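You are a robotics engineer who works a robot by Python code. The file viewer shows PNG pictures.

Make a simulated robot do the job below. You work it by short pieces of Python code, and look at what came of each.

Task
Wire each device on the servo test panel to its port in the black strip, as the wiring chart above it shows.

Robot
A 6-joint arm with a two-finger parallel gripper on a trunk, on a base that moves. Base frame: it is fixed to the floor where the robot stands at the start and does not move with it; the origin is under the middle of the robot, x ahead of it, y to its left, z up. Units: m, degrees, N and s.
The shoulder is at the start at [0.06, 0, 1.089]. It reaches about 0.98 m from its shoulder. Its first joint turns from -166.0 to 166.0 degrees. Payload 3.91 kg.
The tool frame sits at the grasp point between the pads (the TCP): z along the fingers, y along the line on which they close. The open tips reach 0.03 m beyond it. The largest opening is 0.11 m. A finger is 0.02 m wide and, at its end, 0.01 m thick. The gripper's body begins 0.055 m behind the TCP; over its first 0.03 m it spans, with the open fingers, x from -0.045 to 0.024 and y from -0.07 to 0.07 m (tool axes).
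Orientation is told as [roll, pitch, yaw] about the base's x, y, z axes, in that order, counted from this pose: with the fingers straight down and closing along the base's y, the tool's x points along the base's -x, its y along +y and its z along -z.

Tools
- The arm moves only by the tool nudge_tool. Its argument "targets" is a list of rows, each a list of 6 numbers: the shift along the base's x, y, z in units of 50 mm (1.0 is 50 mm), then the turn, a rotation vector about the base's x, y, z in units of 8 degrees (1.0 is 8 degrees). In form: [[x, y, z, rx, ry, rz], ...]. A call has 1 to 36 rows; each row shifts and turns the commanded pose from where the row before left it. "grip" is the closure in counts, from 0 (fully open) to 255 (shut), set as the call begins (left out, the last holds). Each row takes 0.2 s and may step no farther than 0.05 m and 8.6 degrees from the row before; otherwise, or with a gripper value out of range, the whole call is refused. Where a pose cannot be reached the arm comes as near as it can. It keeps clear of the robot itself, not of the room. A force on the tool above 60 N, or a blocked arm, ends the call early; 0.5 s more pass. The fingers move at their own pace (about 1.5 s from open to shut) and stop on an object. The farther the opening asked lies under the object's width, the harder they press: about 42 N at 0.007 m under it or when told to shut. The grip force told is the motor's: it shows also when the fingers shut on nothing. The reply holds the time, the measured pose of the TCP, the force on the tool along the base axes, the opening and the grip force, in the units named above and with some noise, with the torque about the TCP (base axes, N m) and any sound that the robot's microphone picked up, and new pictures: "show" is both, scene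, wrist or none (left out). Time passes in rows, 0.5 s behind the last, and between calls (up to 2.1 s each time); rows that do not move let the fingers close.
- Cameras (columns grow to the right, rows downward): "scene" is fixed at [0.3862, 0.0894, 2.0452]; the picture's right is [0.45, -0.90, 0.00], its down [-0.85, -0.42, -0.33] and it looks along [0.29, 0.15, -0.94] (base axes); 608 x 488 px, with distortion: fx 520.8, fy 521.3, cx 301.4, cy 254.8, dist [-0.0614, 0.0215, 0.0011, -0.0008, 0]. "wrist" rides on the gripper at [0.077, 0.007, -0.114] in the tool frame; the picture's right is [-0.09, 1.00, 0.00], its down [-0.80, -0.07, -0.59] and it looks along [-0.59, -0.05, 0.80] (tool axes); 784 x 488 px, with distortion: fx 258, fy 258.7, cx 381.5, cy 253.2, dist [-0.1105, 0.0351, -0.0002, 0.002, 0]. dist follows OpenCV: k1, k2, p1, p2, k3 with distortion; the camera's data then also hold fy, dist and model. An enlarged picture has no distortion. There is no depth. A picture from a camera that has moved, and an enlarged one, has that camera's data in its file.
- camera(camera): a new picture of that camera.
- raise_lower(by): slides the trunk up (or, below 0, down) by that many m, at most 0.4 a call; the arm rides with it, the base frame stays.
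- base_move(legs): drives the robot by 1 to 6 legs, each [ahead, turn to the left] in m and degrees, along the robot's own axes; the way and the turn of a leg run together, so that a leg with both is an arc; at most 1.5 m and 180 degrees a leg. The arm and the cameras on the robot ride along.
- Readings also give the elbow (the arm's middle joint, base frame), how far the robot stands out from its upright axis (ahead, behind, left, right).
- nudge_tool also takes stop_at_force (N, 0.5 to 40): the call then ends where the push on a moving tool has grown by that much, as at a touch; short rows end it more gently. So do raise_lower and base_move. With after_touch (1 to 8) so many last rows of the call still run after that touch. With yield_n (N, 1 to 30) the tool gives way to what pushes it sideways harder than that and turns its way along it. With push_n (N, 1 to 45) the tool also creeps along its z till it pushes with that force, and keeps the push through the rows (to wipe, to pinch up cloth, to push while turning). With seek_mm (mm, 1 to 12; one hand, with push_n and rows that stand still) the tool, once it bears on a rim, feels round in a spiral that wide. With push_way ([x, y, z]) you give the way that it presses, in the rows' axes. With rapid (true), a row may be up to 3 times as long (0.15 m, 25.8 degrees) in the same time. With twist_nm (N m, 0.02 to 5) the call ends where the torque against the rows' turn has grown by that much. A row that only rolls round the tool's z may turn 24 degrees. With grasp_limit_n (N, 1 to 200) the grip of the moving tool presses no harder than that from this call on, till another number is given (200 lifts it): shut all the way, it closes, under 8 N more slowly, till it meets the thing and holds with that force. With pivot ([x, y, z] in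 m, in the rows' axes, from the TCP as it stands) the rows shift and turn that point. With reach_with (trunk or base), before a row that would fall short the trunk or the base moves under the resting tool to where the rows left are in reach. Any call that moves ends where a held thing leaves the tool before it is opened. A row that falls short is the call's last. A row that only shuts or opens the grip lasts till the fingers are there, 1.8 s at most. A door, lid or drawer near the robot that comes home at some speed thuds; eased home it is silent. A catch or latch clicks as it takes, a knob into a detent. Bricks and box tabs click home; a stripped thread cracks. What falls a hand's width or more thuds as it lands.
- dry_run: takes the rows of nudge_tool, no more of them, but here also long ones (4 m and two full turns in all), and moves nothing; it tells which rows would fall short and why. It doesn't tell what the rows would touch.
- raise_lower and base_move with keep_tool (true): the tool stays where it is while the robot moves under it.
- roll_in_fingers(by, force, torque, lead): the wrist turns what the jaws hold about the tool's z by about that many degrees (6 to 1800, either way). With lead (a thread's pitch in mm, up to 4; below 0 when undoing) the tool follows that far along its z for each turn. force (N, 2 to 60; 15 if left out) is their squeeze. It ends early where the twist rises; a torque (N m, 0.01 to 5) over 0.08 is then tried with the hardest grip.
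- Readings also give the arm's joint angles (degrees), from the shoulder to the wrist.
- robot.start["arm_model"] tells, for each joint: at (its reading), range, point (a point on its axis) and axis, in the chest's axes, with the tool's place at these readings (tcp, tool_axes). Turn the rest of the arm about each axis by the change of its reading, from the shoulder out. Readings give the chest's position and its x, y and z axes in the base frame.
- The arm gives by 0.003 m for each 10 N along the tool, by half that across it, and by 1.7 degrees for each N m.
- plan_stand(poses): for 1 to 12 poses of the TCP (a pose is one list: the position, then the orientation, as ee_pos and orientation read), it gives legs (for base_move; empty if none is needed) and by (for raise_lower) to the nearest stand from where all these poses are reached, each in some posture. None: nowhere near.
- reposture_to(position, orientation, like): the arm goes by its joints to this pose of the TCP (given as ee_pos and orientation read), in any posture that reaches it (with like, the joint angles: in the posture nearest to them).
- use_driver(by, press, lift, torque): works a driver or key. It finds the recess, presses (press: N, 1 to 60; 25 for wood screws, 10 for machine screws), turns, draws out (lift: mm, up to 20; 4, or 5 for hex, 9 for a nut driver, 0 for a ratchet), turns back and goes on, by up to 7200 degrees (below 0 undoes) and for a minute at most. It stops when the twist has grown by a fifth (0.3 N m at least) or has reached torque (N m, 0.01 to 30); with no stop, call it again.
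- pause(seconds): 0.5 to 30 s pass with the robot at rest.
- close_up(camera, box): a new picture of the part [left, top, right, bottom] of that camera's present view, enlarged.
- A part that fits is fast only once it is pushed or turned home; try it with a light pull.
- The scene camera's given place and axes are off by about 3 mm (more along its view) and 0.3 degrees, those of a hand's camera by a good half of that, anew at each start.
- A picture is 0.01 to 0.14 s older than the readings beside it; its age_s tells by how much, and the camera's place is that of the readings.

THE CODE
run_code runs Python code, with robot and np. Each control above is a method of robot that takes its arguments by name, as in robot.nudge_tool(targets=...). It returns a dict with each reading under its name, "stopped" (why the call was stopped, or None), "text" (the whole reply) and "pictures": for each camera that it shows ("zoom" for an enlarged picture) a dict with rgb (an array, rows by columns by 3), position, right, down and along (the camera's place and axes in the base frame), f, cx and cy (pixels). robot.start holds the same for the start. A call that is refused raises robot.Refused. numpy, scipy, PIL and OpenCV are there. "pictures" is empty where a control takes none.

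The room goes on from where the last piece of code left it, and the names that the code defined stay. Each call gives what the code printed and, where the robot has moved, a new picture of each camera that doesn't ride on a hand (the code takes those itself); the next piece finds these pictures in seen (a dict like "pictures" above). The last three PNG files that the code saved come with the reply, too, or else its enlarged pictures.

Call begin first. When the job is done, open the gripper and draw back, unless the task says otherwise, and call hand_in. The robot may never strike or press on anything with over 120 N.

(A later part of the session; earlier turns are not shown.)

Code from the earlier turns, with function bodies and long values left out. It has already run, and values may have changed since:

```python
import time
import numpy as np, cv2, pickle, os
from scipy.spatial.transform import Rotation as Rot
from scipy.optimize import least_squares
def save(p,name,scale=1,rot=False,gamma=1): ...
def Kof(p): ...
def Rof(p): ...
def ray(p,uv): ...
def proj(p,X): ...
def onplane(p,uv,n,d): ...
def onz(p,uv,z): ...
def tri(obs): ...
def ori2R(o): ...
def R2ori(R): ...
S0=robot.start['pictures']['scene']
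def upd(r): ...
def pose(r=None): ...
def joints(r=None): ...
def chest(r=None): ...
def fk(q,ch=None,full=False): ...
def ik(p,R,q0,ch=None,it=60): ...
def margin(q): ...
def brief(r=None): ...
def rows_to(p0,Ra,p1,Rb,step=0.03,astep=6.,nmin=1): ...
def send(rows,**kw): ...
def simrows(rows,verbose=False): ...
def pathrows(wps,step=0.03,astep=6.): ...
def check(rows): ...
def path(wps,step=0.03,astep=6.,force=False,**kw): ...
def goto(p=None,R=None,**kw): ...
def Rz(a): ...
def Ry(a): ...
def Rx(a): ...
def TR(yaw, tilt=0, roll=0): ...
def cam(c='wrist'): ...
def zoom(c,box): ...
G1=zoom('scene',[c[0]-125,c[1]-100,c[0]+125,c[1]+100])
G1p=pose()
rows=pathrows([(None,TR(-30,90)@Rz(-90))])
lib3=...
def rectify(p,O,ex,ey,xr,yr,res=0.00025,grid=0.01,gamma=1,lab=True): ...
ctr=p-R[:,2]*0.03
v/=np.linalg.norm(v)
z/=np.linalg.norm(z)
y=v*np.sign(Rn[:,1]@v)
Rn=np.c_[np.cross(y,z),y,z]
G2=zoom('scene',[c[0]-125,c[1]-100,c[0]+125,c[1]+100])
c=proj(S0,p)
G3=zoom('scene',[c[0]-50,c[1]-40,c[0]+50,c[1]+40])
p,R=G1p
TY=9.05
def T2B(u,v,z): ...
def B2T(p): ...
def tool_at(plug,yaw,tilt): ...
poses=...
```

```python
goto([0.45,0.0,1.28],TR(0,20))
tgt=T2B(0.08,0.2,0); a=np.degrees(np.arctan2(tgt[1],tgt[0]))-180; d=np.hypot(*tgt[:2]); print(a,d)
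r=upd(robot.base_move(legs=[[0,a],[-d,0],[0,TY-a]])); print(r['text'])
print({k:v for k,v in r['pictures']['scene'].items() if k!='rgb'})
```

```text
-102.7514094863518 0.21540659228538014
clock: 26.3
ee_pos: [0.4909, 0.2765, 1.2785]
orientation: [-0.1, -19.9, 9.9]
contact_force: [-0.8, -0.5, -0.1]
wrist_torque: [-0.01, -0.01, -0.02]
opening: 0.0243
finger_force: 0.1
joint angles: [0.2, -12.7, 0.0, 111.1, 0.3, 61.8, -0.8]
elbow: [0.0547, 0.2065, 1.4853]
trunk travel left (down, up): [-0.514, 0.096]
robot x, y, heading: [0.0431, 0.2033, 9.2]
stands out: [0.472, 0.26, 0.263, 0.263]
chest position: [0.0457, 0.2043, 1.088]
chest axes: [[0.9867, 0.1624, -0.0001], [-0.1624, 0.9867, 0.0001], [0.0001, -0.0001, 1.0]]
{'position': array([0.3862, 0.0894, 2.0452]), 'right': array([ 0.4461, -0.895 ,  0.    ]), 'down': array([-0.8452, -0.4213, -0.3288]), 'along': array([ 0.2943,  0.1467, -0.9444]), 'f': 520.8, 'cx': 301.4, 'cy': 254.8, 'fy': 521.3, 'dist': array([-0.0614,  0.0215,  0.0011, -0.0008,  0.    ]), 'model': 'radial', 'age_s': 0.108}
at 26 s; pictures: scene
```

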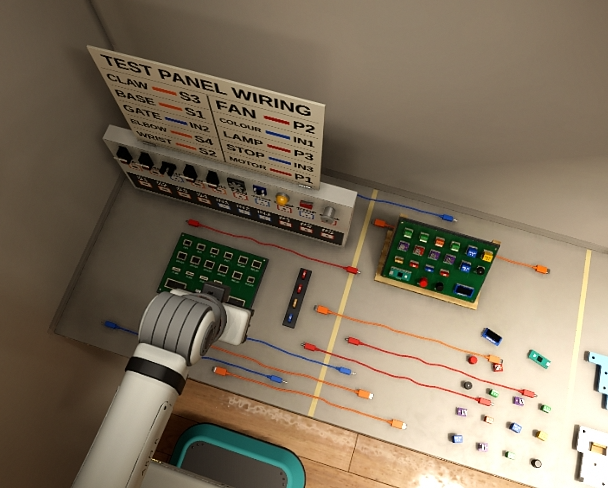

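```python
goto(T2B(0.58,0.25,1.15),TR(TY,35))
r=upd(robot.raise_lower(by=-0.3,keep_tool=True)); print(r['text'])
goto(T2B(0.72,0.35,1.0),TR(TY,50),grip=0); brief()
w=cam(); save(w,'a.png',1.6,rot=True,gamma=0.8)
```

```text
clock: 32.5
ee_pos: [0.5338, 0.3384, 1.151]
orientation: [-0.2, -34.8, 9.2]
contact_force: [-0.9, 0.5, -1.0]
wrist_torque: [0.01, 0.01, 0.03]
opening: 0.0243
finger_force: 0.0
joint angles: [-9.5, -8.3, 0.0, 84.3, -5.9, 69.6, 10.0]
elbow: [0.0878, 0.2078, 1.194]
trunk travel left (down, up): [-0.214, 0.396]
robot x, y, heading: [0.0431, 0.2033, 9.3]
stands out: [0.527, 0.26, 0.263, 0.263]
chest position: [0.047, 0.2047, 0.7905]
chest axes: [[0.9867, 0.1625, 0.0], [-0.1625, 0.9867, 0.0], [0.0, 0.0, 1.0]]
t 34.5 p [0.6566, 0.4608, 0.9972] o [0.5, -50.1, 8.7] F [0.3, 0.3, 0.8] T [0.01, 0.0, -0.01] open 0.1097 0.0 q [-19.8   6.8  97.5 -30.5  31.   40.3] STOP: None
   | joints allow a turn about the tool's z of: [130.0, -210.0]
at 34 s; pictures: scene, a.png
```

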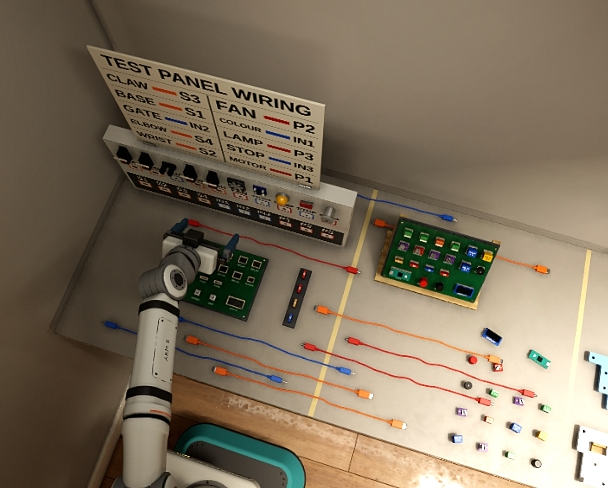

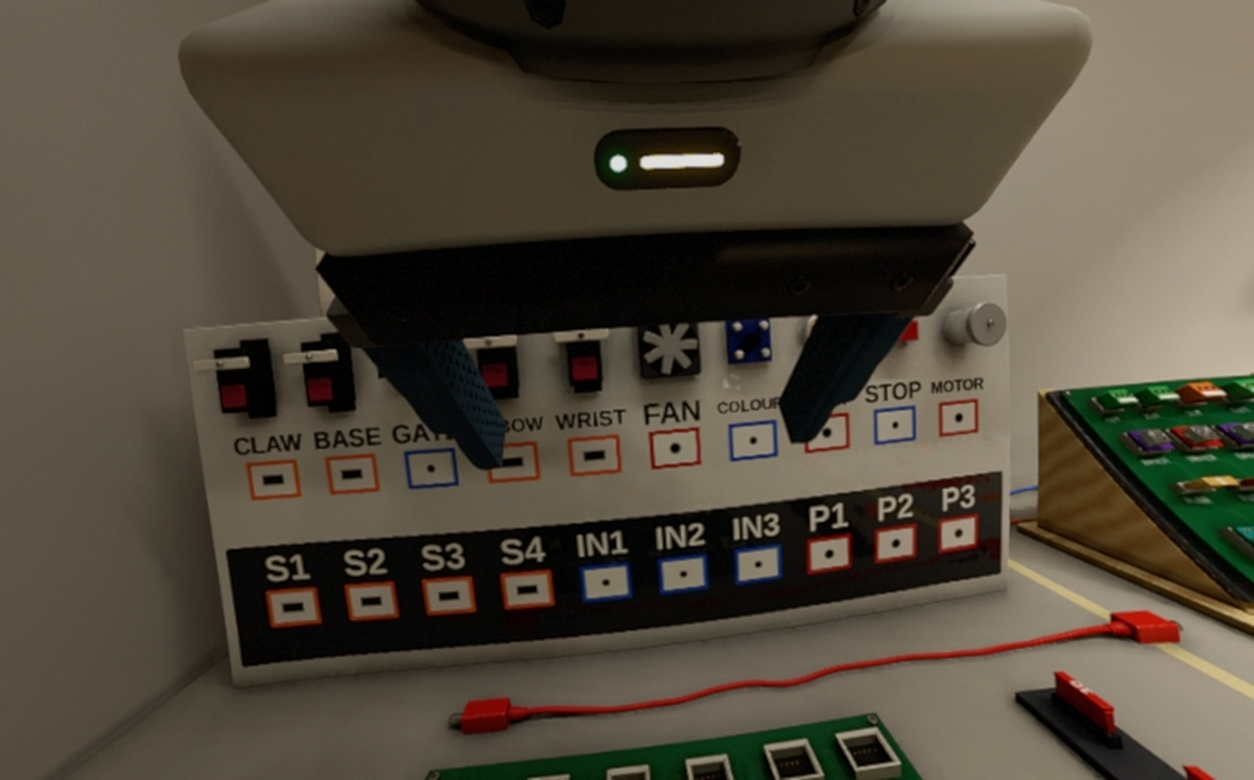

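```python
W1=w
for i in range(4):
    r=robot.camera(camera='wrist'); p=r['pictures']['wrist']; print(p['position'],p['along'],p['right'],[k for k in r.keys()][:30] if i==0 else '')
for i in range(3):
    r=upd(robot.pause(seconds=0.5)); brief()
def unrot(x,y,s=1.6): return (783-((x+0.5)/s-0.5),487-((y+0.5)/s-0.5))
c=unrot(560,590); z=zoom('wrist',[c[0]-65,c[1]-40,c[0]+65,c[1]+40]); save(z,'a.png',1.3,rot=True); print({k:v for k,v in z.items() if k!='rgb'},z['rgb'].shape)
c=unrot(800,560); z=zoom('wrist',[c[0]-65,c[1]-40,c[0]+65,c[1]+40]); save(z,'b.png',1.3,rot=True)
c=unrot(560,400); z=zoom('wrist',[c[0]-130,c[1]-80,c[0]+130,c[1]+80]); save(z,'c.png',1.3,rot=True)
```

```text
[0.5195 0.445  1.0132] [ 0.9926  0.104  -0.0627] [-0.0993  0.9923  0.0737] ['stopped', 'text', 'taken', 'pictures']
[0.5195 0.445  1.0132] [ 0.9926  0.104  -0.0627] [-0.0993  0.9923  0.0737] 
[0.5195 0.445  1.0132] [ 0.9926  0.104  -0.0627] [-0.0993  0.9923  0.0737] 
[0.5195 0.445  1.0132] [ 0.9926  0.104  -0.0627] [-0.0993  0.9923  0.0737] 
t 35.0 p [0.6565, 0.4606, 0.9972] o [0.5, -50.1, 8.6] F [0.3, -0.8, 0.3] T [0.03, -0.02, 0.01] open 0.1097 0.0 q [-19.8   6.7  97.6 -30.4  30.9  40.2] STOP: None
   | mean force: [-0.05, -0.28, -0.09]
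t 35.5 p [0.6564, 0.4606, 0.9972] o [0.5, -50.1, 8.7] F [0.2, 0.3, -0.2] T [0.0, 0.01, 0.02] open 0.1097 0.0 q [-19.8   6.7  97.6 -30.4  31.   40.1] STOP: None
   | mean force: [0.1, 0.09, 0.08]
t 36.0 p [0.6564, 0.4606, 0.9972] o [0.5, -50.1, 8.7] F [0.3, -0.2, -0.5] T [-0.01, -0.02, 0.02] open 0.1097 0.0 q [-19.8   6.7  97.6 -30.4  31.   40.1] STOP: None
   | mean force: [-0.58, 0.19, 0.08]
{'position': array([0.5193, 0.4447, 1.0133]), 'right': array([-0.0999,  0.9922,  0.074 ]), 'down': array([ 0.0702, -0.0672,  0.9953]), 'along': array([ 0.9925,  0.1046, -0.063 ]), 'f': 1404.6, 'cx': 94.6, 'cy': 1012.9, 'age_s': 0.045} (488, 784, 3)
at 36 s; pictures: scene, a.png, b.png, c.png
```

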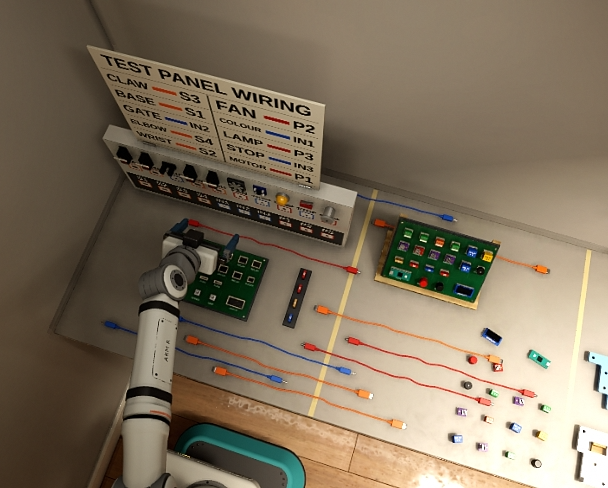

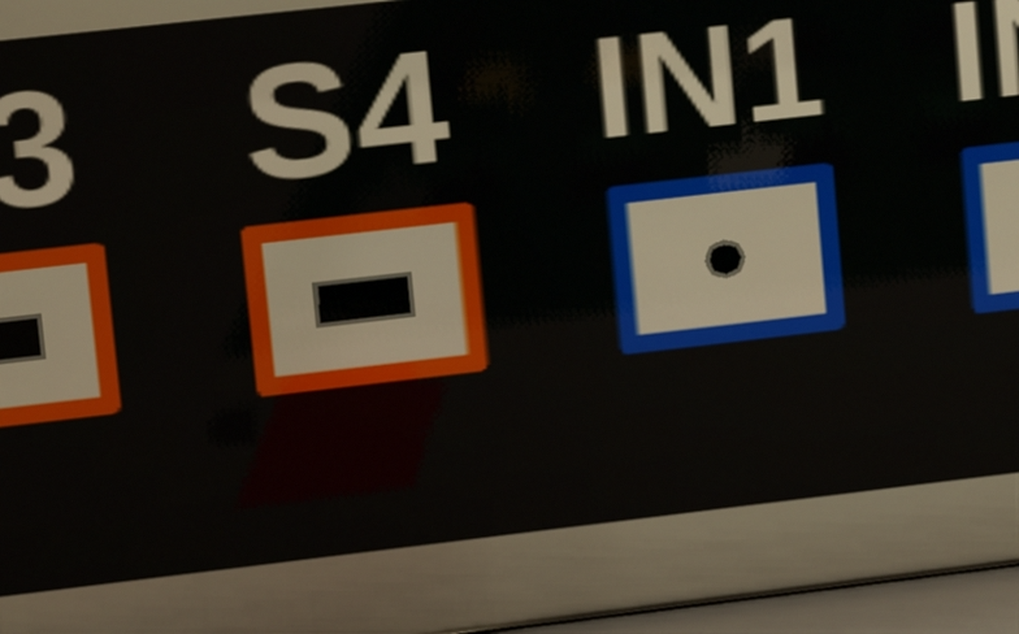

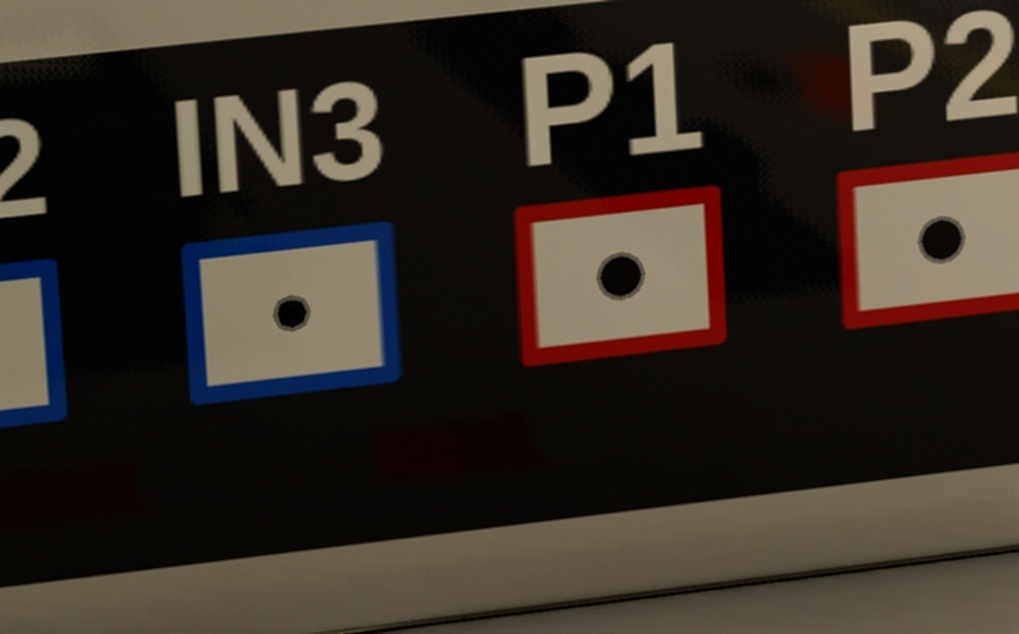

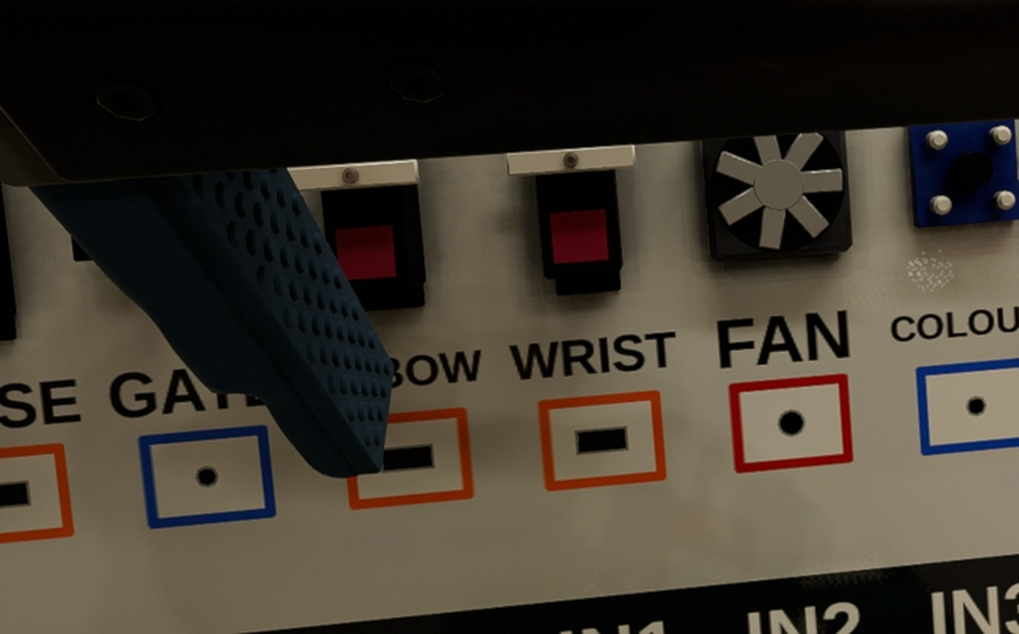

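```python
lo_px=[(292,607),(371,601),(448,596),(527,590),(606,582),(683,574),(758,564),(829,554),(896,543),(958,533)]
up_px=[(273,480),(351,474),(431,468),(513,462),(594,455),(675,448),(753,440),(827,432),(895,425),(958,417)]
a=tri([(W1,unrot(*lo_px[0])),(S0,(100+322/7.02,120+444/7.02))]); b=tri([(W1,unrot(*lo_px[9])),(S0,(220+650/6.05,150+551/6.05))]); print(a,b,B2T(a[0]),B2T(b[0]))
n=Rz(TY)[:,0]; d=(a[0]@n+b[0]@n)/2
SK=np.array([onplane(W1,unrot(*x),n,d) for x in lo_px+up_px]); print(B2T(SK))
for nm,x,y in [('horn5',(584,335),(100+772/7.02,120+451/7.02)),('motor',(988,325),(220+650/6.05,150+460/6.05)),('horn1',(218,363),(100+146/7.02,120+277/7.02))]:
    X,e=tri([(W1,unrot(*x)),(S0,y)]); print(nm,B2T(X),e)
```

```text
(array([0.7501, 0.7212, 0.8535]), array([0.0049, 0.0049])) (array([0.8226, 0.2383, 0.8541]), array([0.0068, 0.0068])) [0.8542 0.5942 0.8535] [0.8498 0.106  0.8541]
[[0.852  0.5988 0.8536]
 [0.852  0.5429 0.8541]
 [0.852  0.4885 0.8543]
 [0.852  0.4335 0.8547]
 [0.852  0.379  0.8557]
 [0.852  0.3254 0.8558]
 [0.852  0.2716 0.8565]
 [0.852  0.2183 0.8567]
 [0.852  0.1649 0.8574]
 [0.852  0.1126 0.8578]
 [0.852  0.5981 0.9444]
 [0.852  0.5432 0.9449]
 [0.852  0.488  0.9453]
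 [0.852  0.4329 0.9453]
 [0.852  0.3793 0.9457]
 [0.852  0.3254 0.9457]
 [0.852  0.2718 0.9461]
 [0.852  0.2182 0.9465]
 [0.852  0.1655 0.9462]
 [0.852  0.1132 0.947 ]]
horn5 [0.8309 0.3759 1.0232] [0.0018 0.0018]
motor [0.8233 0.1062 1.0108] [0.0065 0.0065]
horn1 [0.8259 0.5914 1.0239] [0.005 0.005]
at 36 s; pictures: none, as the robot has not moved
```

```python
lib4=r'''
from scipy import ndimage as ndi
def settle(): return upd(robot.pause(seconds=0.5))
def zoom_at(c,base,X,hw=65):
    uv=proj(base,X); W,H=(784,488) if c=='wrist' else (608,488)
    hh=hw*H/W
    cx=np.clip(uv[0],hw,W-hw); cy=np.clip(uv[1],hh,H-hh)
    return zoom(c,[round(cx-hw),round(cy-hh),round(cx+hw),round(cy+hh)])
def find_hole(z,X,n,kind,half=0.02,res=0.0001,tol=0.008):
    ex=np.cross(n,[0,0,1.]); ey=np.array([0,0,-1.])
    im=rectify(z,X,ex,ey,(-half,half),(-half*0.75,half*0.75),res=res,grid=0)
    g=im.astype(float).mean(2)
    hi=np.percentile(g,85)
    m=g<hi*0.35
    lab,nn=ndi.label(m); best=None
    area={'o':62e-6,'b':15e-6,'r':30e-6}[kind]
    for i in range(1,nn+1):
        k=lab==i; A=k.sum()*res*res
        if not(0.55*area<A<1.6*area): continue
        yy,xx=np.nonzero(k)
        if xx.min()==0 or yy.min()==0 or xx.max()==g.shape[1]-1 or yy.max()==g.shape[0]-1: continue
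        ring=ndi.binary_dilation(k,iterations=25)&~ndi.binary_dilation(k,iterations=12)
        if np.percentile(g[ring],3)<hi*0.55: continue
        w=np.clip((np.median(g[ring])*0.75-g)/(np.median(g[ring])*0.5),0,1)*ndi.binary_dilation(k,iterations=10)
        cy,cx=ndi.center_of_mass(w); o=np.array([cx*res-half,cy*res-half*0.75])
        sz=((xx.max()-xx.min()+1)*res,(yy.max()-yy.min()+1)*res)
        if kind!='o' and not 0.8<sz[0]/sz[1]<1.25: continue
        if kind=='o' and not 2<sz[0]/sz[1]<3.1: continue
        if np.linalg.norm(o)<tol and (best is None or np.linalg.norm(o)<best[0]): best=(np.linalg.norm(o),X+o[0]*ex+o[1]*ey,A,sz)
    return best
KIND='oooobbbrrr'+'ooboorbrbr'
NAMES=['S1','S2','S3','S4','IN1','IN2','IN3','P1','P2','P3','CLAW','BASE','GATE','ELBOW','WRIST','FAN','COLOUR','LAMP','STOP','MOTOR']
'''
exec(lib4)
OBS=[]
def survey(tag):
    r=settle(); base=cam(); got=[]
    for i in range(20):
        uv=proj(base,SK[i])
        if not(20<uv[0]<764 and 15<uv[1]<310): continue
        if np.linalg.norm(SK[i]-base['position'])>0.36: continue
        z=zoom_at('wrist',base,SK[i])
        b=find_hole(z,SK[i],n,KIND[i])
        if b is None: continue
        zz={k:v for k,v in z.items() if k!='rgb'}
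        OBS.append((tag,i,zz,proj(z,b[1]),pose(r))); got.append((i,round(b[2]*1e6),np.round(np.array(b[3])*1000,1).tolist()))
    print(tag,got)
t0=time.time(); survey(0); print(time.time()-t0)
```

```text
0 [(2, 77, [13.5, 5.9]), (3, 77, [13.5, 5.9]), (4, 16, [4.7, 4.6]), (5, 16, [4.7, 4.5]), (6, 16, [4.7, 4.6]), (7, 33, [6.8, 6.6]), (11, 81, [13.8, 6.0]), (12, 17, [4.9, 4.7]), (14, 79, [13.6, 6.0]), (15, 35, [7.0, 6.8]), (16, 16, [4.7, 4.6]), (18, 16, [4.7, 4.6])]
10.364760160446167
at 36 s; pictures: scene, 056_zoom.png, 057_zoom.png, 058_zoom.png
```

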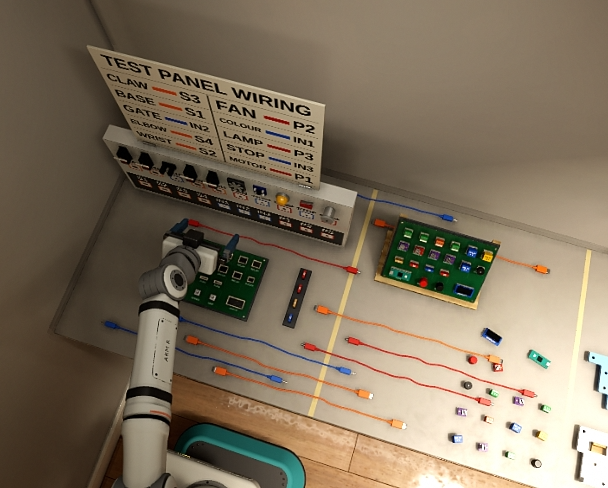

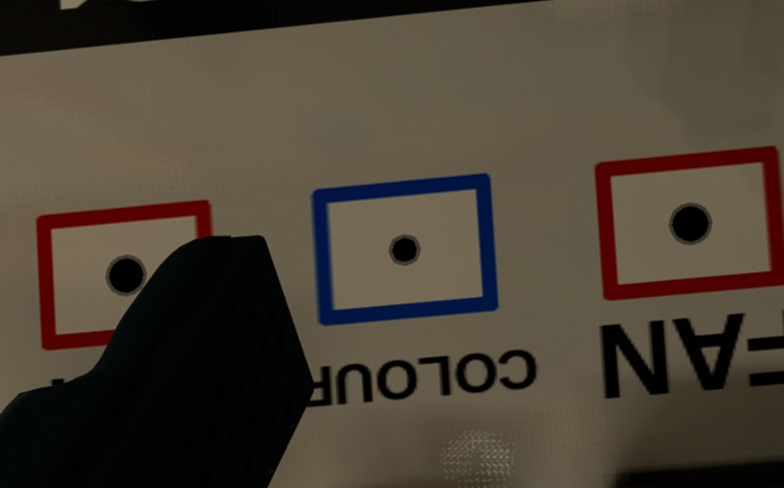

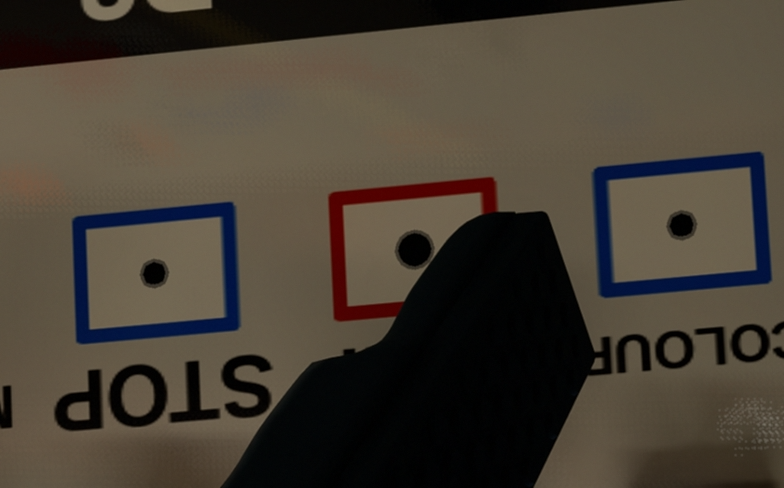

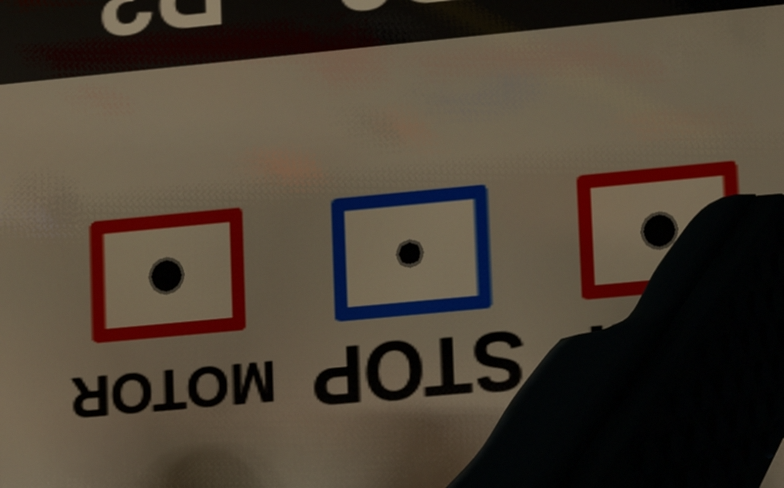

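```python
views=[((0.75,0.50,0.95),TR(TY,50)),((0.75,0.48,1.0),TR(TY+15,45)),((0.75,0.35,0.93),TR(TY,50)),((0.74,0.33,1.0),TR(TY,45)@Rz(35)),((0.74,0.33,1.0),TR(TY,45)@Rz(-35)),
((0.75,0.25,0.98),TR(TY+35,45)),((0.73,0.25,1.0),TR(TY,20)),((0.75,0.15,0.94),TR(TY,50)),((0.75,0.15,1.0),TR(TY-15,60)),((0.75,0.3,0.98),TR(TY-35,45))]
t0=time.time()
for k,(pp,RR) in enumerate(views):
    goto(T2B(*pp),RR); survey(k+1)
print(time.time()-t0)
save(cam(),'a.png',1,rot=True)
```

```text
1 [(0, 77, [13.6, 5.9]), (1, 76, [13.4, 5.8]), (2, 76, [13.4, 5.9]), (3, 76, [13.3, 5.8]), (4, 16, [4.7, 4.6]), (5, 16, [4.6, 4.5]), (6, 16, [4.6, 4.5]), (11, 80, [13.7, 6.1]), (12, 17, [4.8, 4.7]), (13, 76, [13.4, 5.8]), (15, 33, [6.8, 6.6]), (16, 16, [4.6, 4.5])]
2 [(0, 78, [13.7, 6.0]), (1, 77, [13.5, 6.0]), (2, 76, [13.4, 5.9]), (3, 76, [13.4, 5.9]), (4, 16, [4.7, 4.6]), (5, 16, [4.7, 4.6]), (6, 16, [4.6, 4.5]), (11, 80, [13.8, 6.0]), (12, 18, [5.0, 4.8]), (13, 79, [13.6, 6.0]), (14, 77, [13.4, 5.8]), (15, 34, [6.8, 6.8]), (16, 16, [4.7, 4.6]), (17, 33, [6.7, 6.7])]
3 [(0, 78, [13.7, 5.9]), (1, 77, [13.6, 5.9]), (2, 77, [13.5, 5.8]), (3, 76, [13.5, 5.9]), (4, 16, [4.7, 4.6]), (5, 16, [4.7, 4.6]), (6, 16, [4.6, 4.4]), (7, 33, [6.8, 6.6]), (8, 32, [6.6, 6.5]), (9, 31, [6.5, 6.5]), (10, 80, [13.8, 5.9]), (11, 79, [13.7, 5.9]), (14, 77, [13.4, 5.8]), (15, 34, [6.8, 6.7]), (16, 16, [4.7, 4.5]), (18, 16, [4.6, 4.5]), (19, 33, [6.7, 6.6])]
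4 [(3, 76, [13.5, 5.9]), (4, 16, [4.7, 4.6]), (5, 16, [4.6, 4.4]), (6, 16, [4.6, 4.4]), (7, 32, [6.6, 6.5]), (11, 80, [13.7, 5.9]), (12, 18, [4.9, 4.9]), (13, 79, [13.6, 6.0]), (14, 78, [13.5, 5.9]), (15, 34, [6.8, 6.7]), (16, 16, [4.6, 4.6]), (17, 32, [6.6, 6.5]), (18, 14, [4.4, 4.3])]
5 [(2, 77, [13.6, 5.8]), (3, 76, [13.5, 6.0]), (4, 16, [4.7, 4.5]), (5, 16, [4.7, 4.5]), (6, 16, [4.6, 4.5]), (7, 33, [6.7, 6.6]), (8, 32, [6.6, 6.6]), (12, 16, [4.8, 4.5]), (13, 78, [13.6, 6.0]), (14, 78, [13.5, 5.9]), (15, 34, [6.8, 6.7]), (16, 16, [4.7, 4.5]), (17, 33, [6.7, 6.6]), (18, 16, [4.6, 4.5]), (19, 32, [6.6, 6.6])]
6 [(4, 16, [4.7, 4.5]), (5, 16, [4.7, 4.5]), (6, 16, [4.7, 4.6]), (7, 33, [6.7, 6.6]), (8, 32, [6.7, 6.6]), (9, 32, [6.7, 6.6]), (13, 77, [13.6, 5.8]), (14, 77, [13.5, 5.8]), (15, 34, [6.9, 6.6]), (16, 16, [4.7, 4.6]), (18, 16, [4.6, 4.6]), (19, 33, [6.7, 6.6])]
7 [(5, 16, [4.7, 4.5]), (6, 16, [4.7, 4.6]), (7, 33, [6.7, 6.6]), (8, 32, [6.6, 6.5]), (12, 18, [5.0, 4.7]), (13, 78, [13.6, 6.0]), (15, 34, [6.9, 6.6]), (16, 17, [4.8, 4.5]), (17, 33, [6.8, 6.7]), (18, 15, [4.6, 4.5])]
8 [(4, 17, [4.8, 4.6]), (5, 17, [4.8, 4.6]), (6, 16, [4.7, 4.6]), (7, 33, [6.8, 6.7]), (8, 33, [6.7, 6.6]), (9, 32, [6.7, 6.6]), (14, 79, [13.7, 5.8]), (15, 35, [6.9, 6.7]), (17, 33, [6.8, 6.6]), (18, 16, [4.7, 4.5]), (19, 34, [6.8, 6.7])]
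9 [(6, 16, [4.7, 4.6]), (7, 33, [6.8, 6.7]), (8, 33, [6.7, 6.7]), (9, 32, [6.7, 6.5]), (15, 34, [7.0, 6.8]), (16, 17, [4.8, 4.6]), (17, 34, [6.8, 6.7]), (18, 16, [4.7, 4.6]), (19, 33, [6.7, 6.6])]
10 [(3, 78, [13.6, 6.0]), (4, 16, [4.7, 4.6]), (5, 16, [4.7, 4.7]), (6, 16, [4.7, 4.5]), (7, 33, [6.7, 6.6]), (8, 32, [6.6, 6.5]), (13, 80, [13.7, 6.0]), (14, 80, [13.5, 6.0]), (16, 17, [4.7, 4.7]), (17, 34, [6.8, 6.7]), (18, 16, [4.7, 4.5]), (19, 33, [6.6, 6.6])]
123.53800988197327
at 58 s; pictures: scene, a.png
```

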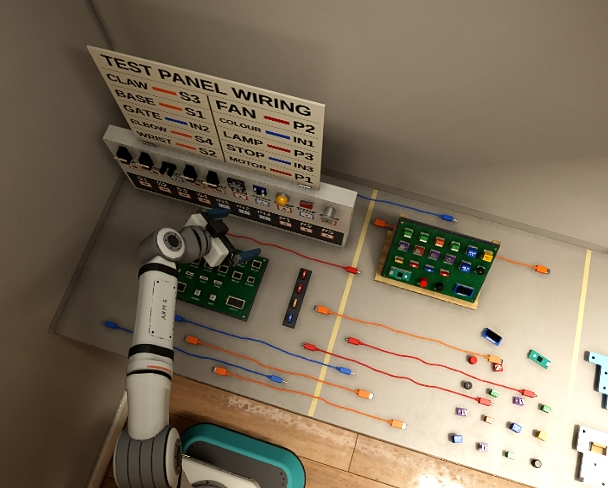

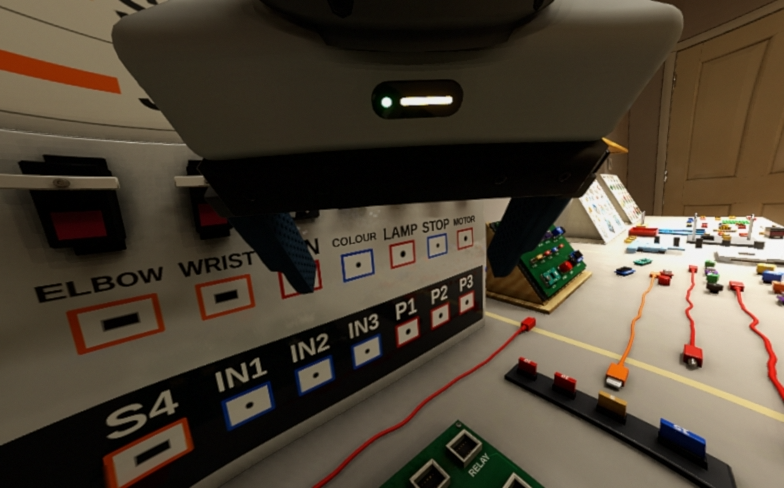

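```python
goto(T2B(0.65,0.3,1.05),TR(TY,45))
def corr(z,he):
    R=Rof(z); z2=dict(z); z2['position']=np.array(z['position'])+R@he[:3]; R2=R@Rot.from_rotvec(he[3:6]).as_matrix()
    z2['right'],z2['down'],z2['along']=R2.T; return z2
def res(x,free=True):
    he=x[:6] if free else np.zeros(6); X=x[6:].reshape(-1,3); out=[]
    for tag,i,z,uv,ps in OBS:
        z2=corr(z,he); c=(X[i]-z2['position'])@Rof(z2)
        out+=list((np.array([c[0]/c[2]*z['f']+z['cx'],c[1]/c[2]*z['f']+z['cy']])-uv)/z['f']*c[2]*1000)
    return np.r_[out,x[:3]/0.002*0.1,x[3:6]/0.003*0.1]
x0=np.r_[np.zeros(6),SK.ravel()]
for free in (False,True):
    s=least_squares(res,x0,args=(free,),loss='soft_l1',f_scale=0.3,x_scale=0.001); e=s.fun[:-6].reshape(-1,2)
    print(free,'rms',np.sqrt((e**2).mean(0)),'he',s.x[:3]*1000,np.degrees(s.x[3:6]))
tags=np.array([o[0] for o in OBS])
for t in range(11): print(t,e[tags==t].mean(0),e[tags==t].std(0))
XS=s.x[6:].reshape(-1,3); print(B2T(XS))
```

```text
False rms [0.6866 0.7349] he [0. 0. 0.] [0. 0. 0.]
True rms [0.5349 0.3654] he [0.9139 0.5124 0.0806] [0.0118 0.1359 0.2336]
0 [-0.1439  0.3844] [0.4183 0.2113]
1 [ 0.1162 -0.4174] [0.1468 0.2891]
2 [-0.0999  0.4244] [0.4806 0.085 ]
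3 [0.1941 0.1164] [0.3057 0.1224]
4 [-0.0229 -0.5405] [0.1799 0.2232]
5 [ 0.0459 -0.3502] [0.1599 0.1843]
6 [ 0.1298 -0.0009] [0.5919 0.1383]
7 [-1.4504  0.1055] [0.1703 0.2588]
8 [0.0221 0.3104] [0.1856 0.1935]
9 [ 0.3168 -0.0889] [0.074  0.0771]
10 [-0.3105 -0.0915] [0.3832 0.1521]
[[0.8485 0.5959 0.8571]
 [0.8496 0.5424 0.8569]
 [0.8498 0.489  0.8571]
 [0.8511 0.4354 0.8568]
 [0.8527 0.3815 0.8562]
 [0.8537 0.3275 0.856 ]
 [0.8549 0.2733 0.8558]
 [0.856  0.2192 0.8556]
 [0.857  0.1651 0.8555]
 [0.8583 0.1107 0.8551]
 [0.846  0.5926 0.9466]
 [0.8502 0.5429 0.9466]
 [0.8501 0.4889 0.9469]
 [0.8519 0.4353 0.9466]
 [0.8531 0.3814 0.9461]
 [0.8541 0.3272 0.9461]
 [0.8552 0.2731 0.946 ]
 [0.8558 0.2191 0.946 ]
 [0.857  0.1649 0.9457]
 [0.8583 0.1106 0.9457]]
at 59 s; pictures: scene
```

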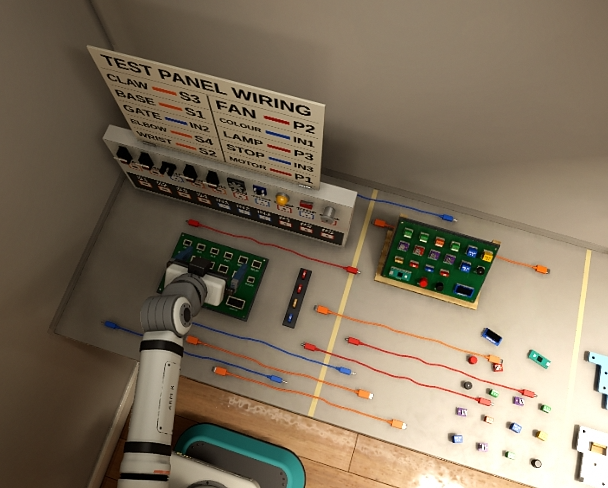

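```python
def grid(x):
    c=x[:3];yaw=x[3];pitch=x[4];dz=x[5]
    ey=np.array([-np.sin(yaw),np.cos(yaw),0])
    return np.array([c+ey*(4.5-(i%10))*pitch+np.array([0,0,dz*(i//10)]) for i in range(20)])
def res2(x):
    he=x[:6]; X=grid(x[6:12]); V=x[12:].reshape(-1,6); out=[]
    for tag,i,z,uv,ps in OBS:
        z2=corr(corr(z,he),V[tag]); c=(X[i]-z2['position'])@Rof(z2)
        out+=list((np.array([c[0]/c[2]*z['f']+z['cx'],c[1]/c[2]*z['f']+z['cy']])-uv)/z['f']*c[2]*1000/0.08)
    return np.r_[out,x[:3]/0.0015,x[3:6]/0.003,(V/np.array([.0006]*3+[.002]*3)).ravel()]
x0=np.r_[np.zeros(6),XS[:10].mean(0),np.radians(8),0.054,0.09,np.zeros(66)]
s=least_squares(res2,x0,loss='soft_l1',f_scale=2,x_scale=0.001); e=s.fun[:2*len(OBS)].reshape(-1,2)*0.08
print('rms',np.sqrt((e**2).mean(0)),'he',s.x[:3]*1000,np.degrees(s.x[3:6]),'grid',s.x[6:9],np.degrees(s.x[9]),s.x[10:12])
V=s.x[12:].reshape(-1,6); print(np.c_[V[:,:3]*1000,np.degrees(V[:,3:])])
HE=s.x[:6].copy(); GP=s.x[6:12].copy(); SK=grid(GP); PY=np.degrees(GP[3]); n=Rz(PY)[:,0]
goto(T2B(0.53,0.10,0.90),TR(TY,10)); settle(); w=cam(); save(w,'a.png',1.5,rot=True)
z=zoom_at('wrist',w,T2B(0.5,0.123,0.805)); save(z,'b.png',1.2,rot=True)
z=zoom_at('wrist',w,T2B(0.593,0.068,0.805)); save(z,'c.png',1.2,rot=True)
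```

```text
rms [0.0334 0.0309] he [ 1.7305 -0.1849  0.2537] [-0.1446  0.0204  0.1355] grid [0.7877 0.4844 0.856 ] 9.856625321822548 [0.0541 0.0901]
[[-0.1663 -0.049   0.9461 -0.0161  0.0415 -0.0673]
 [ 0.6591 -0.2834 -0.7885  0.0453  0.0358  0.0181]
 [-0.2094  0.1153  0.7488 -0.02    0.0076 -0.001 ]
 [-0.0058  0.1189 -0.5002 -0.0285  0.0287 -0.0283]
 [ 0.2722 -0.349  -0.5443  0.0154 -0.0309  0.0141]
 [-0.0135 -0.6806  0.256  -0.0501 -0.0663  0.0057]
 [ 0.1124  0.0996 -0.7808 -0.0335  0.0283 -0.0935]
 [-1.4687 -0.0937  0.3261 -0.0756 -0.0029  0.0275]
 [ 0.5215  0.6173  0.404   0.0373 -0.0626  0.0724]
 [ 0.2851  0.526  -0.5433  0.0316  0.0224  0.0156]
 [-0.1525 -0.0479  0.5236  0.0313  0.0041  0.0934]]
at 62 s; pictures: scene, a.png, b.png, c.png
```

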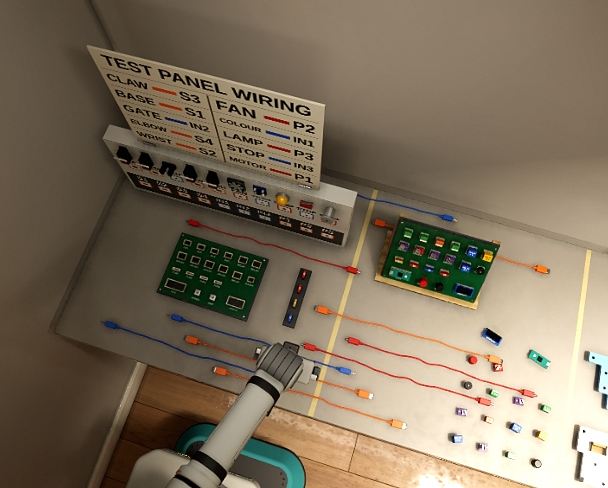

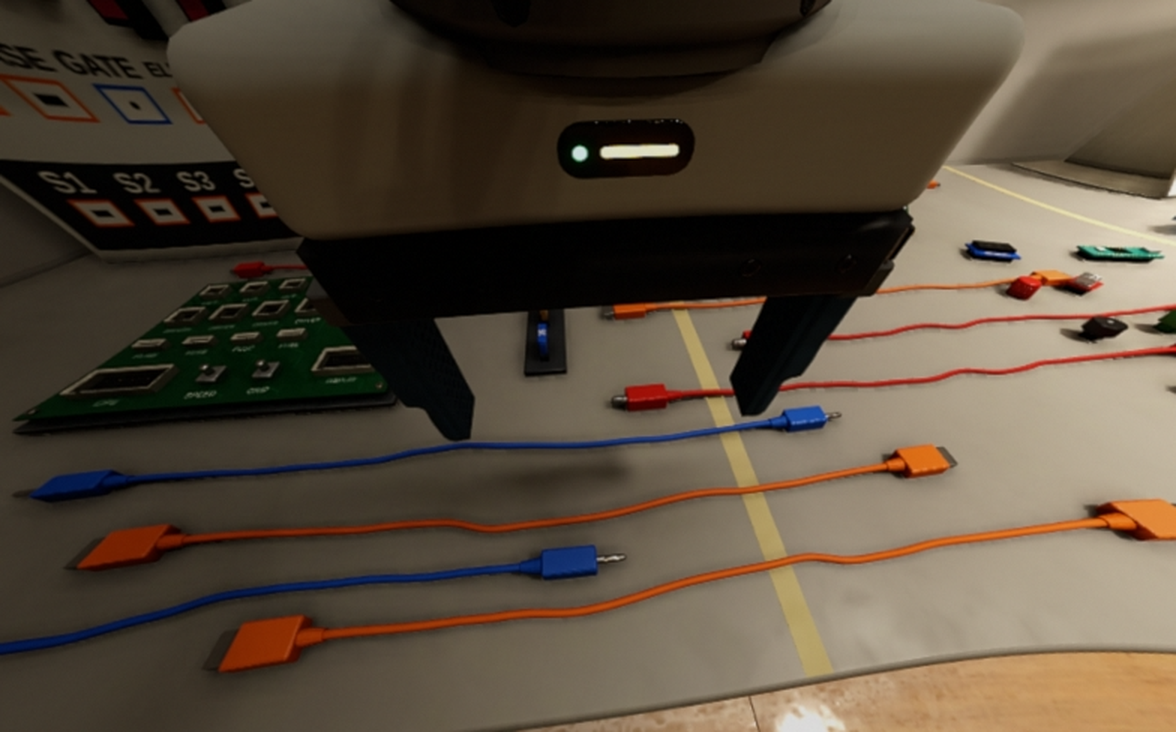

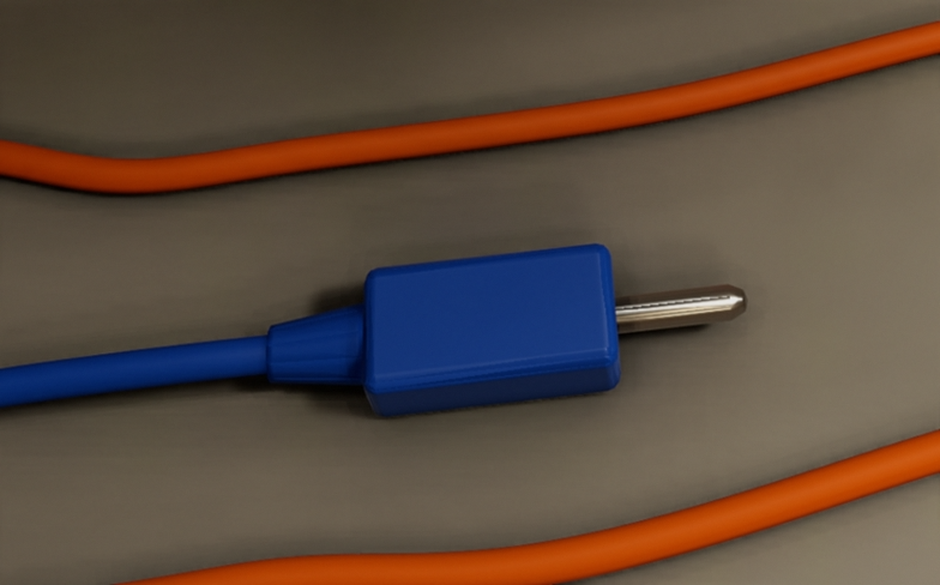

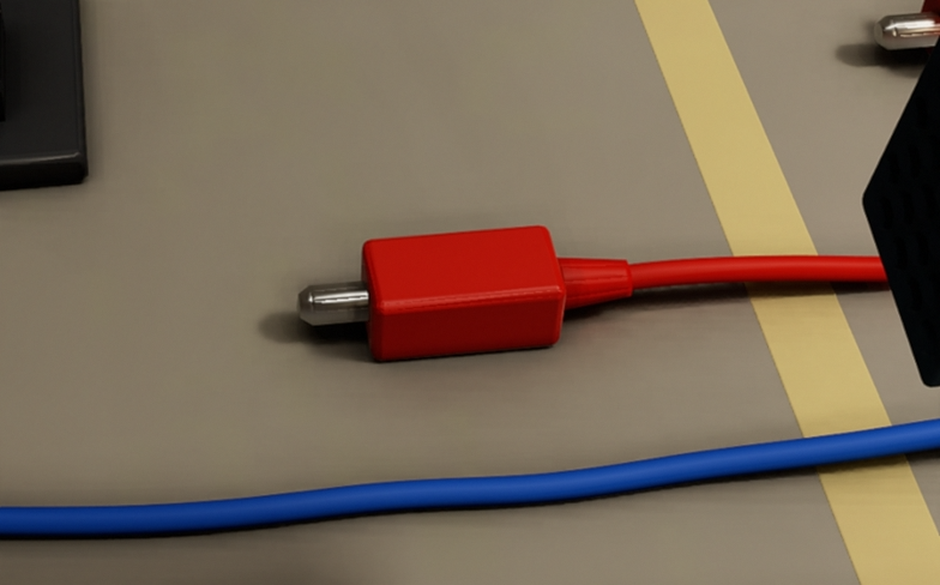

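```python
TY=float(PY)
lib5=r'''
def wcam(): return corr(cam(),HE)
def wzoom(X,hw=65,base=None):
    return corr(zoom_at('wrist',base or cam(),X,hw),HE)
def shift(d,step=0.03,**kw):
    d=np.array(d,float); n_=int(max(1,np.ceil(np.linalg.norm(d)/step)))
    return send([list(np.r_[d/n_/0.05,0,0,0])]*n_,**kw)
def still(k=3,**kw): return send([[0,0,0,0,0,0]]*k,**kw)
def lowcorner(p,R): 
    c=[p+R@np.array([sx*0.01,0,0.03]) for sx in (-1,1)]; return min(c,key=lambda a:a[2])
'''
exec(lib5)
print(B2T(SK[[0,9,10,19]]))
ZA=[wzoom(Rz(9.05)@np.array(x)) for x in [(0.5,0.123,0.805),(0.593,0.068,0.805),(0.475,0.254,0.805)]]
goto(T2B(0.72,0.03,0.88),TR(TY,45),grip=220); settle()
print(B2T(lowcorner(*pose())))
w=wcam(); save(w,'a.png',1.5,rot=True)
```

```text
[[0.859  0.5858 0.856 ]
 [0.859  0.0991 0.856 ]
 [0.859  0.5858 0.9461]
 [0.859  0.0991 0.9461]]
[0.7338 0.0317 0.852 ]
at 65 s; pictures: scene, a.png
```

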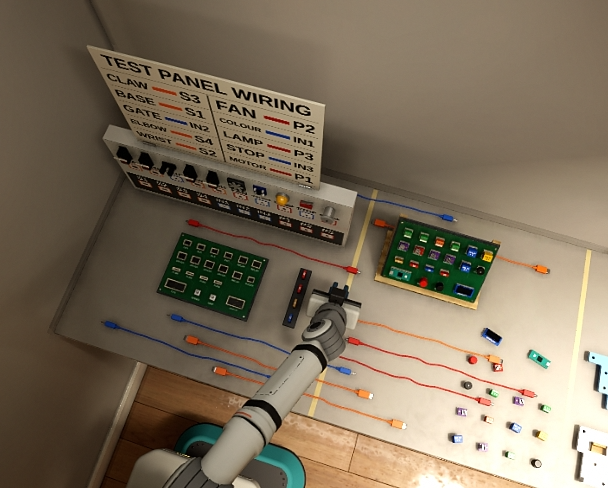

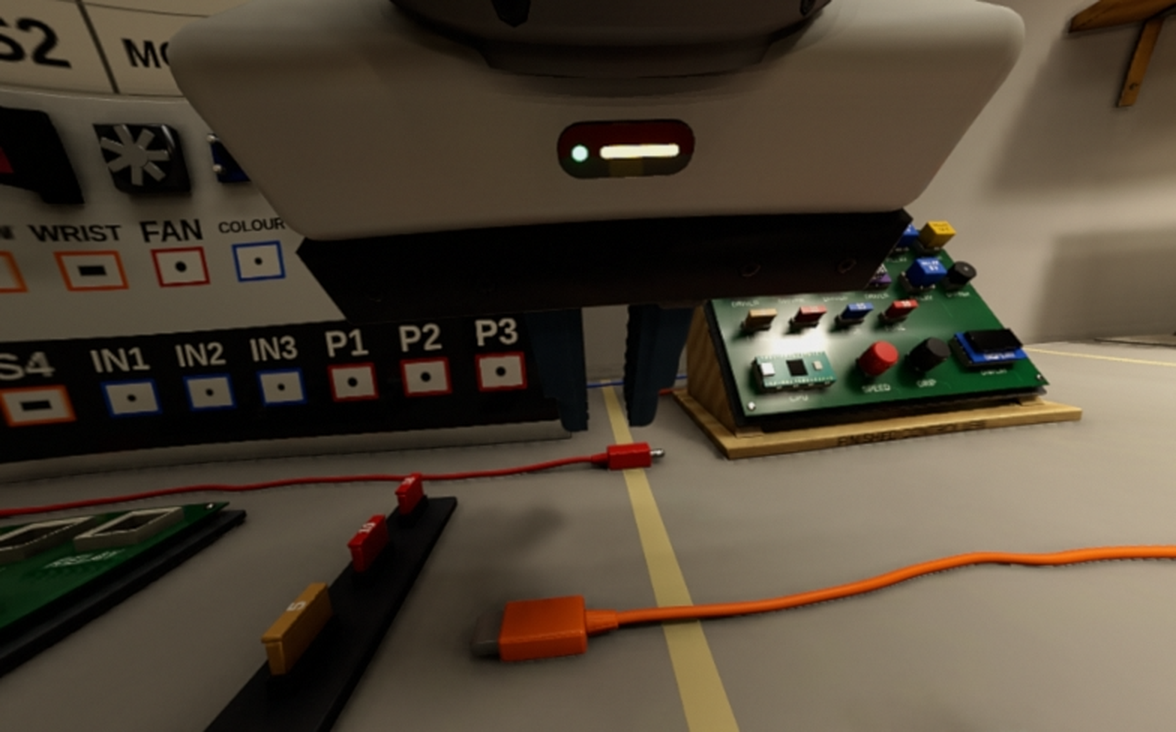

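```python
ZB=[wzoom(Rz(9.05)@np.array(x)) for x in [(0.69,0.068,0.805),(0.811,0.025,0.805)]]
save(ZB[0],'a.png',1.2,rot=True); save(ZB[1],'b.png',1.2,rot=True)
shift([0,0,-0.035])
r=shift([0,0,-0.035],step=0.002,stop_at_force=3); brief(); print(B2T(lowcorner(*pose())))
settle(); brief(); print(B2T(lowcorner(*pose())))
w=wcam(); save(w,'c.png',1.5,rot=True)
```

```text
t 68.2 p [0.7059, 0.155, 0.8287] o [-0.1, -44.6, 9.8] F [0.1, 0.1, 1.0] T [0.01, -0.02, 0.0] open 0.0148 0.0 q [ 19.7  15.9 110.9  53.9  17.3 -67.2] STOP: stopped in row 11: the force on the tool changed by as much as was asked; the commanded pose now lies on the row's line, as far along as the tool got
   | joints allow a turn about the tool's z of: [240.0, -100.0]
   | stopped in row 11: the force on the tool changed by as much as was asked; the commanded pose now lies on the row's line, as far along as the tool got
[0.736  0.0318 0.8003]
t 68.7 p [0.7059, 0.155, 0.8287] o [-0.1, -44.7, 9.8] F [-0.7, -0.6, 0.7] T [0.01, -0.02, 0.0] open 0.0148 0.0 q [ 19.7  15.9 110.9  53.9  17.3 -67.2] STOP: None
   | mean force: [0.33, 0.27, 1.16]
[0.736  0.0318 0.8003]
at 69 s; pictures: scene, a.png, b.png, c.png
```

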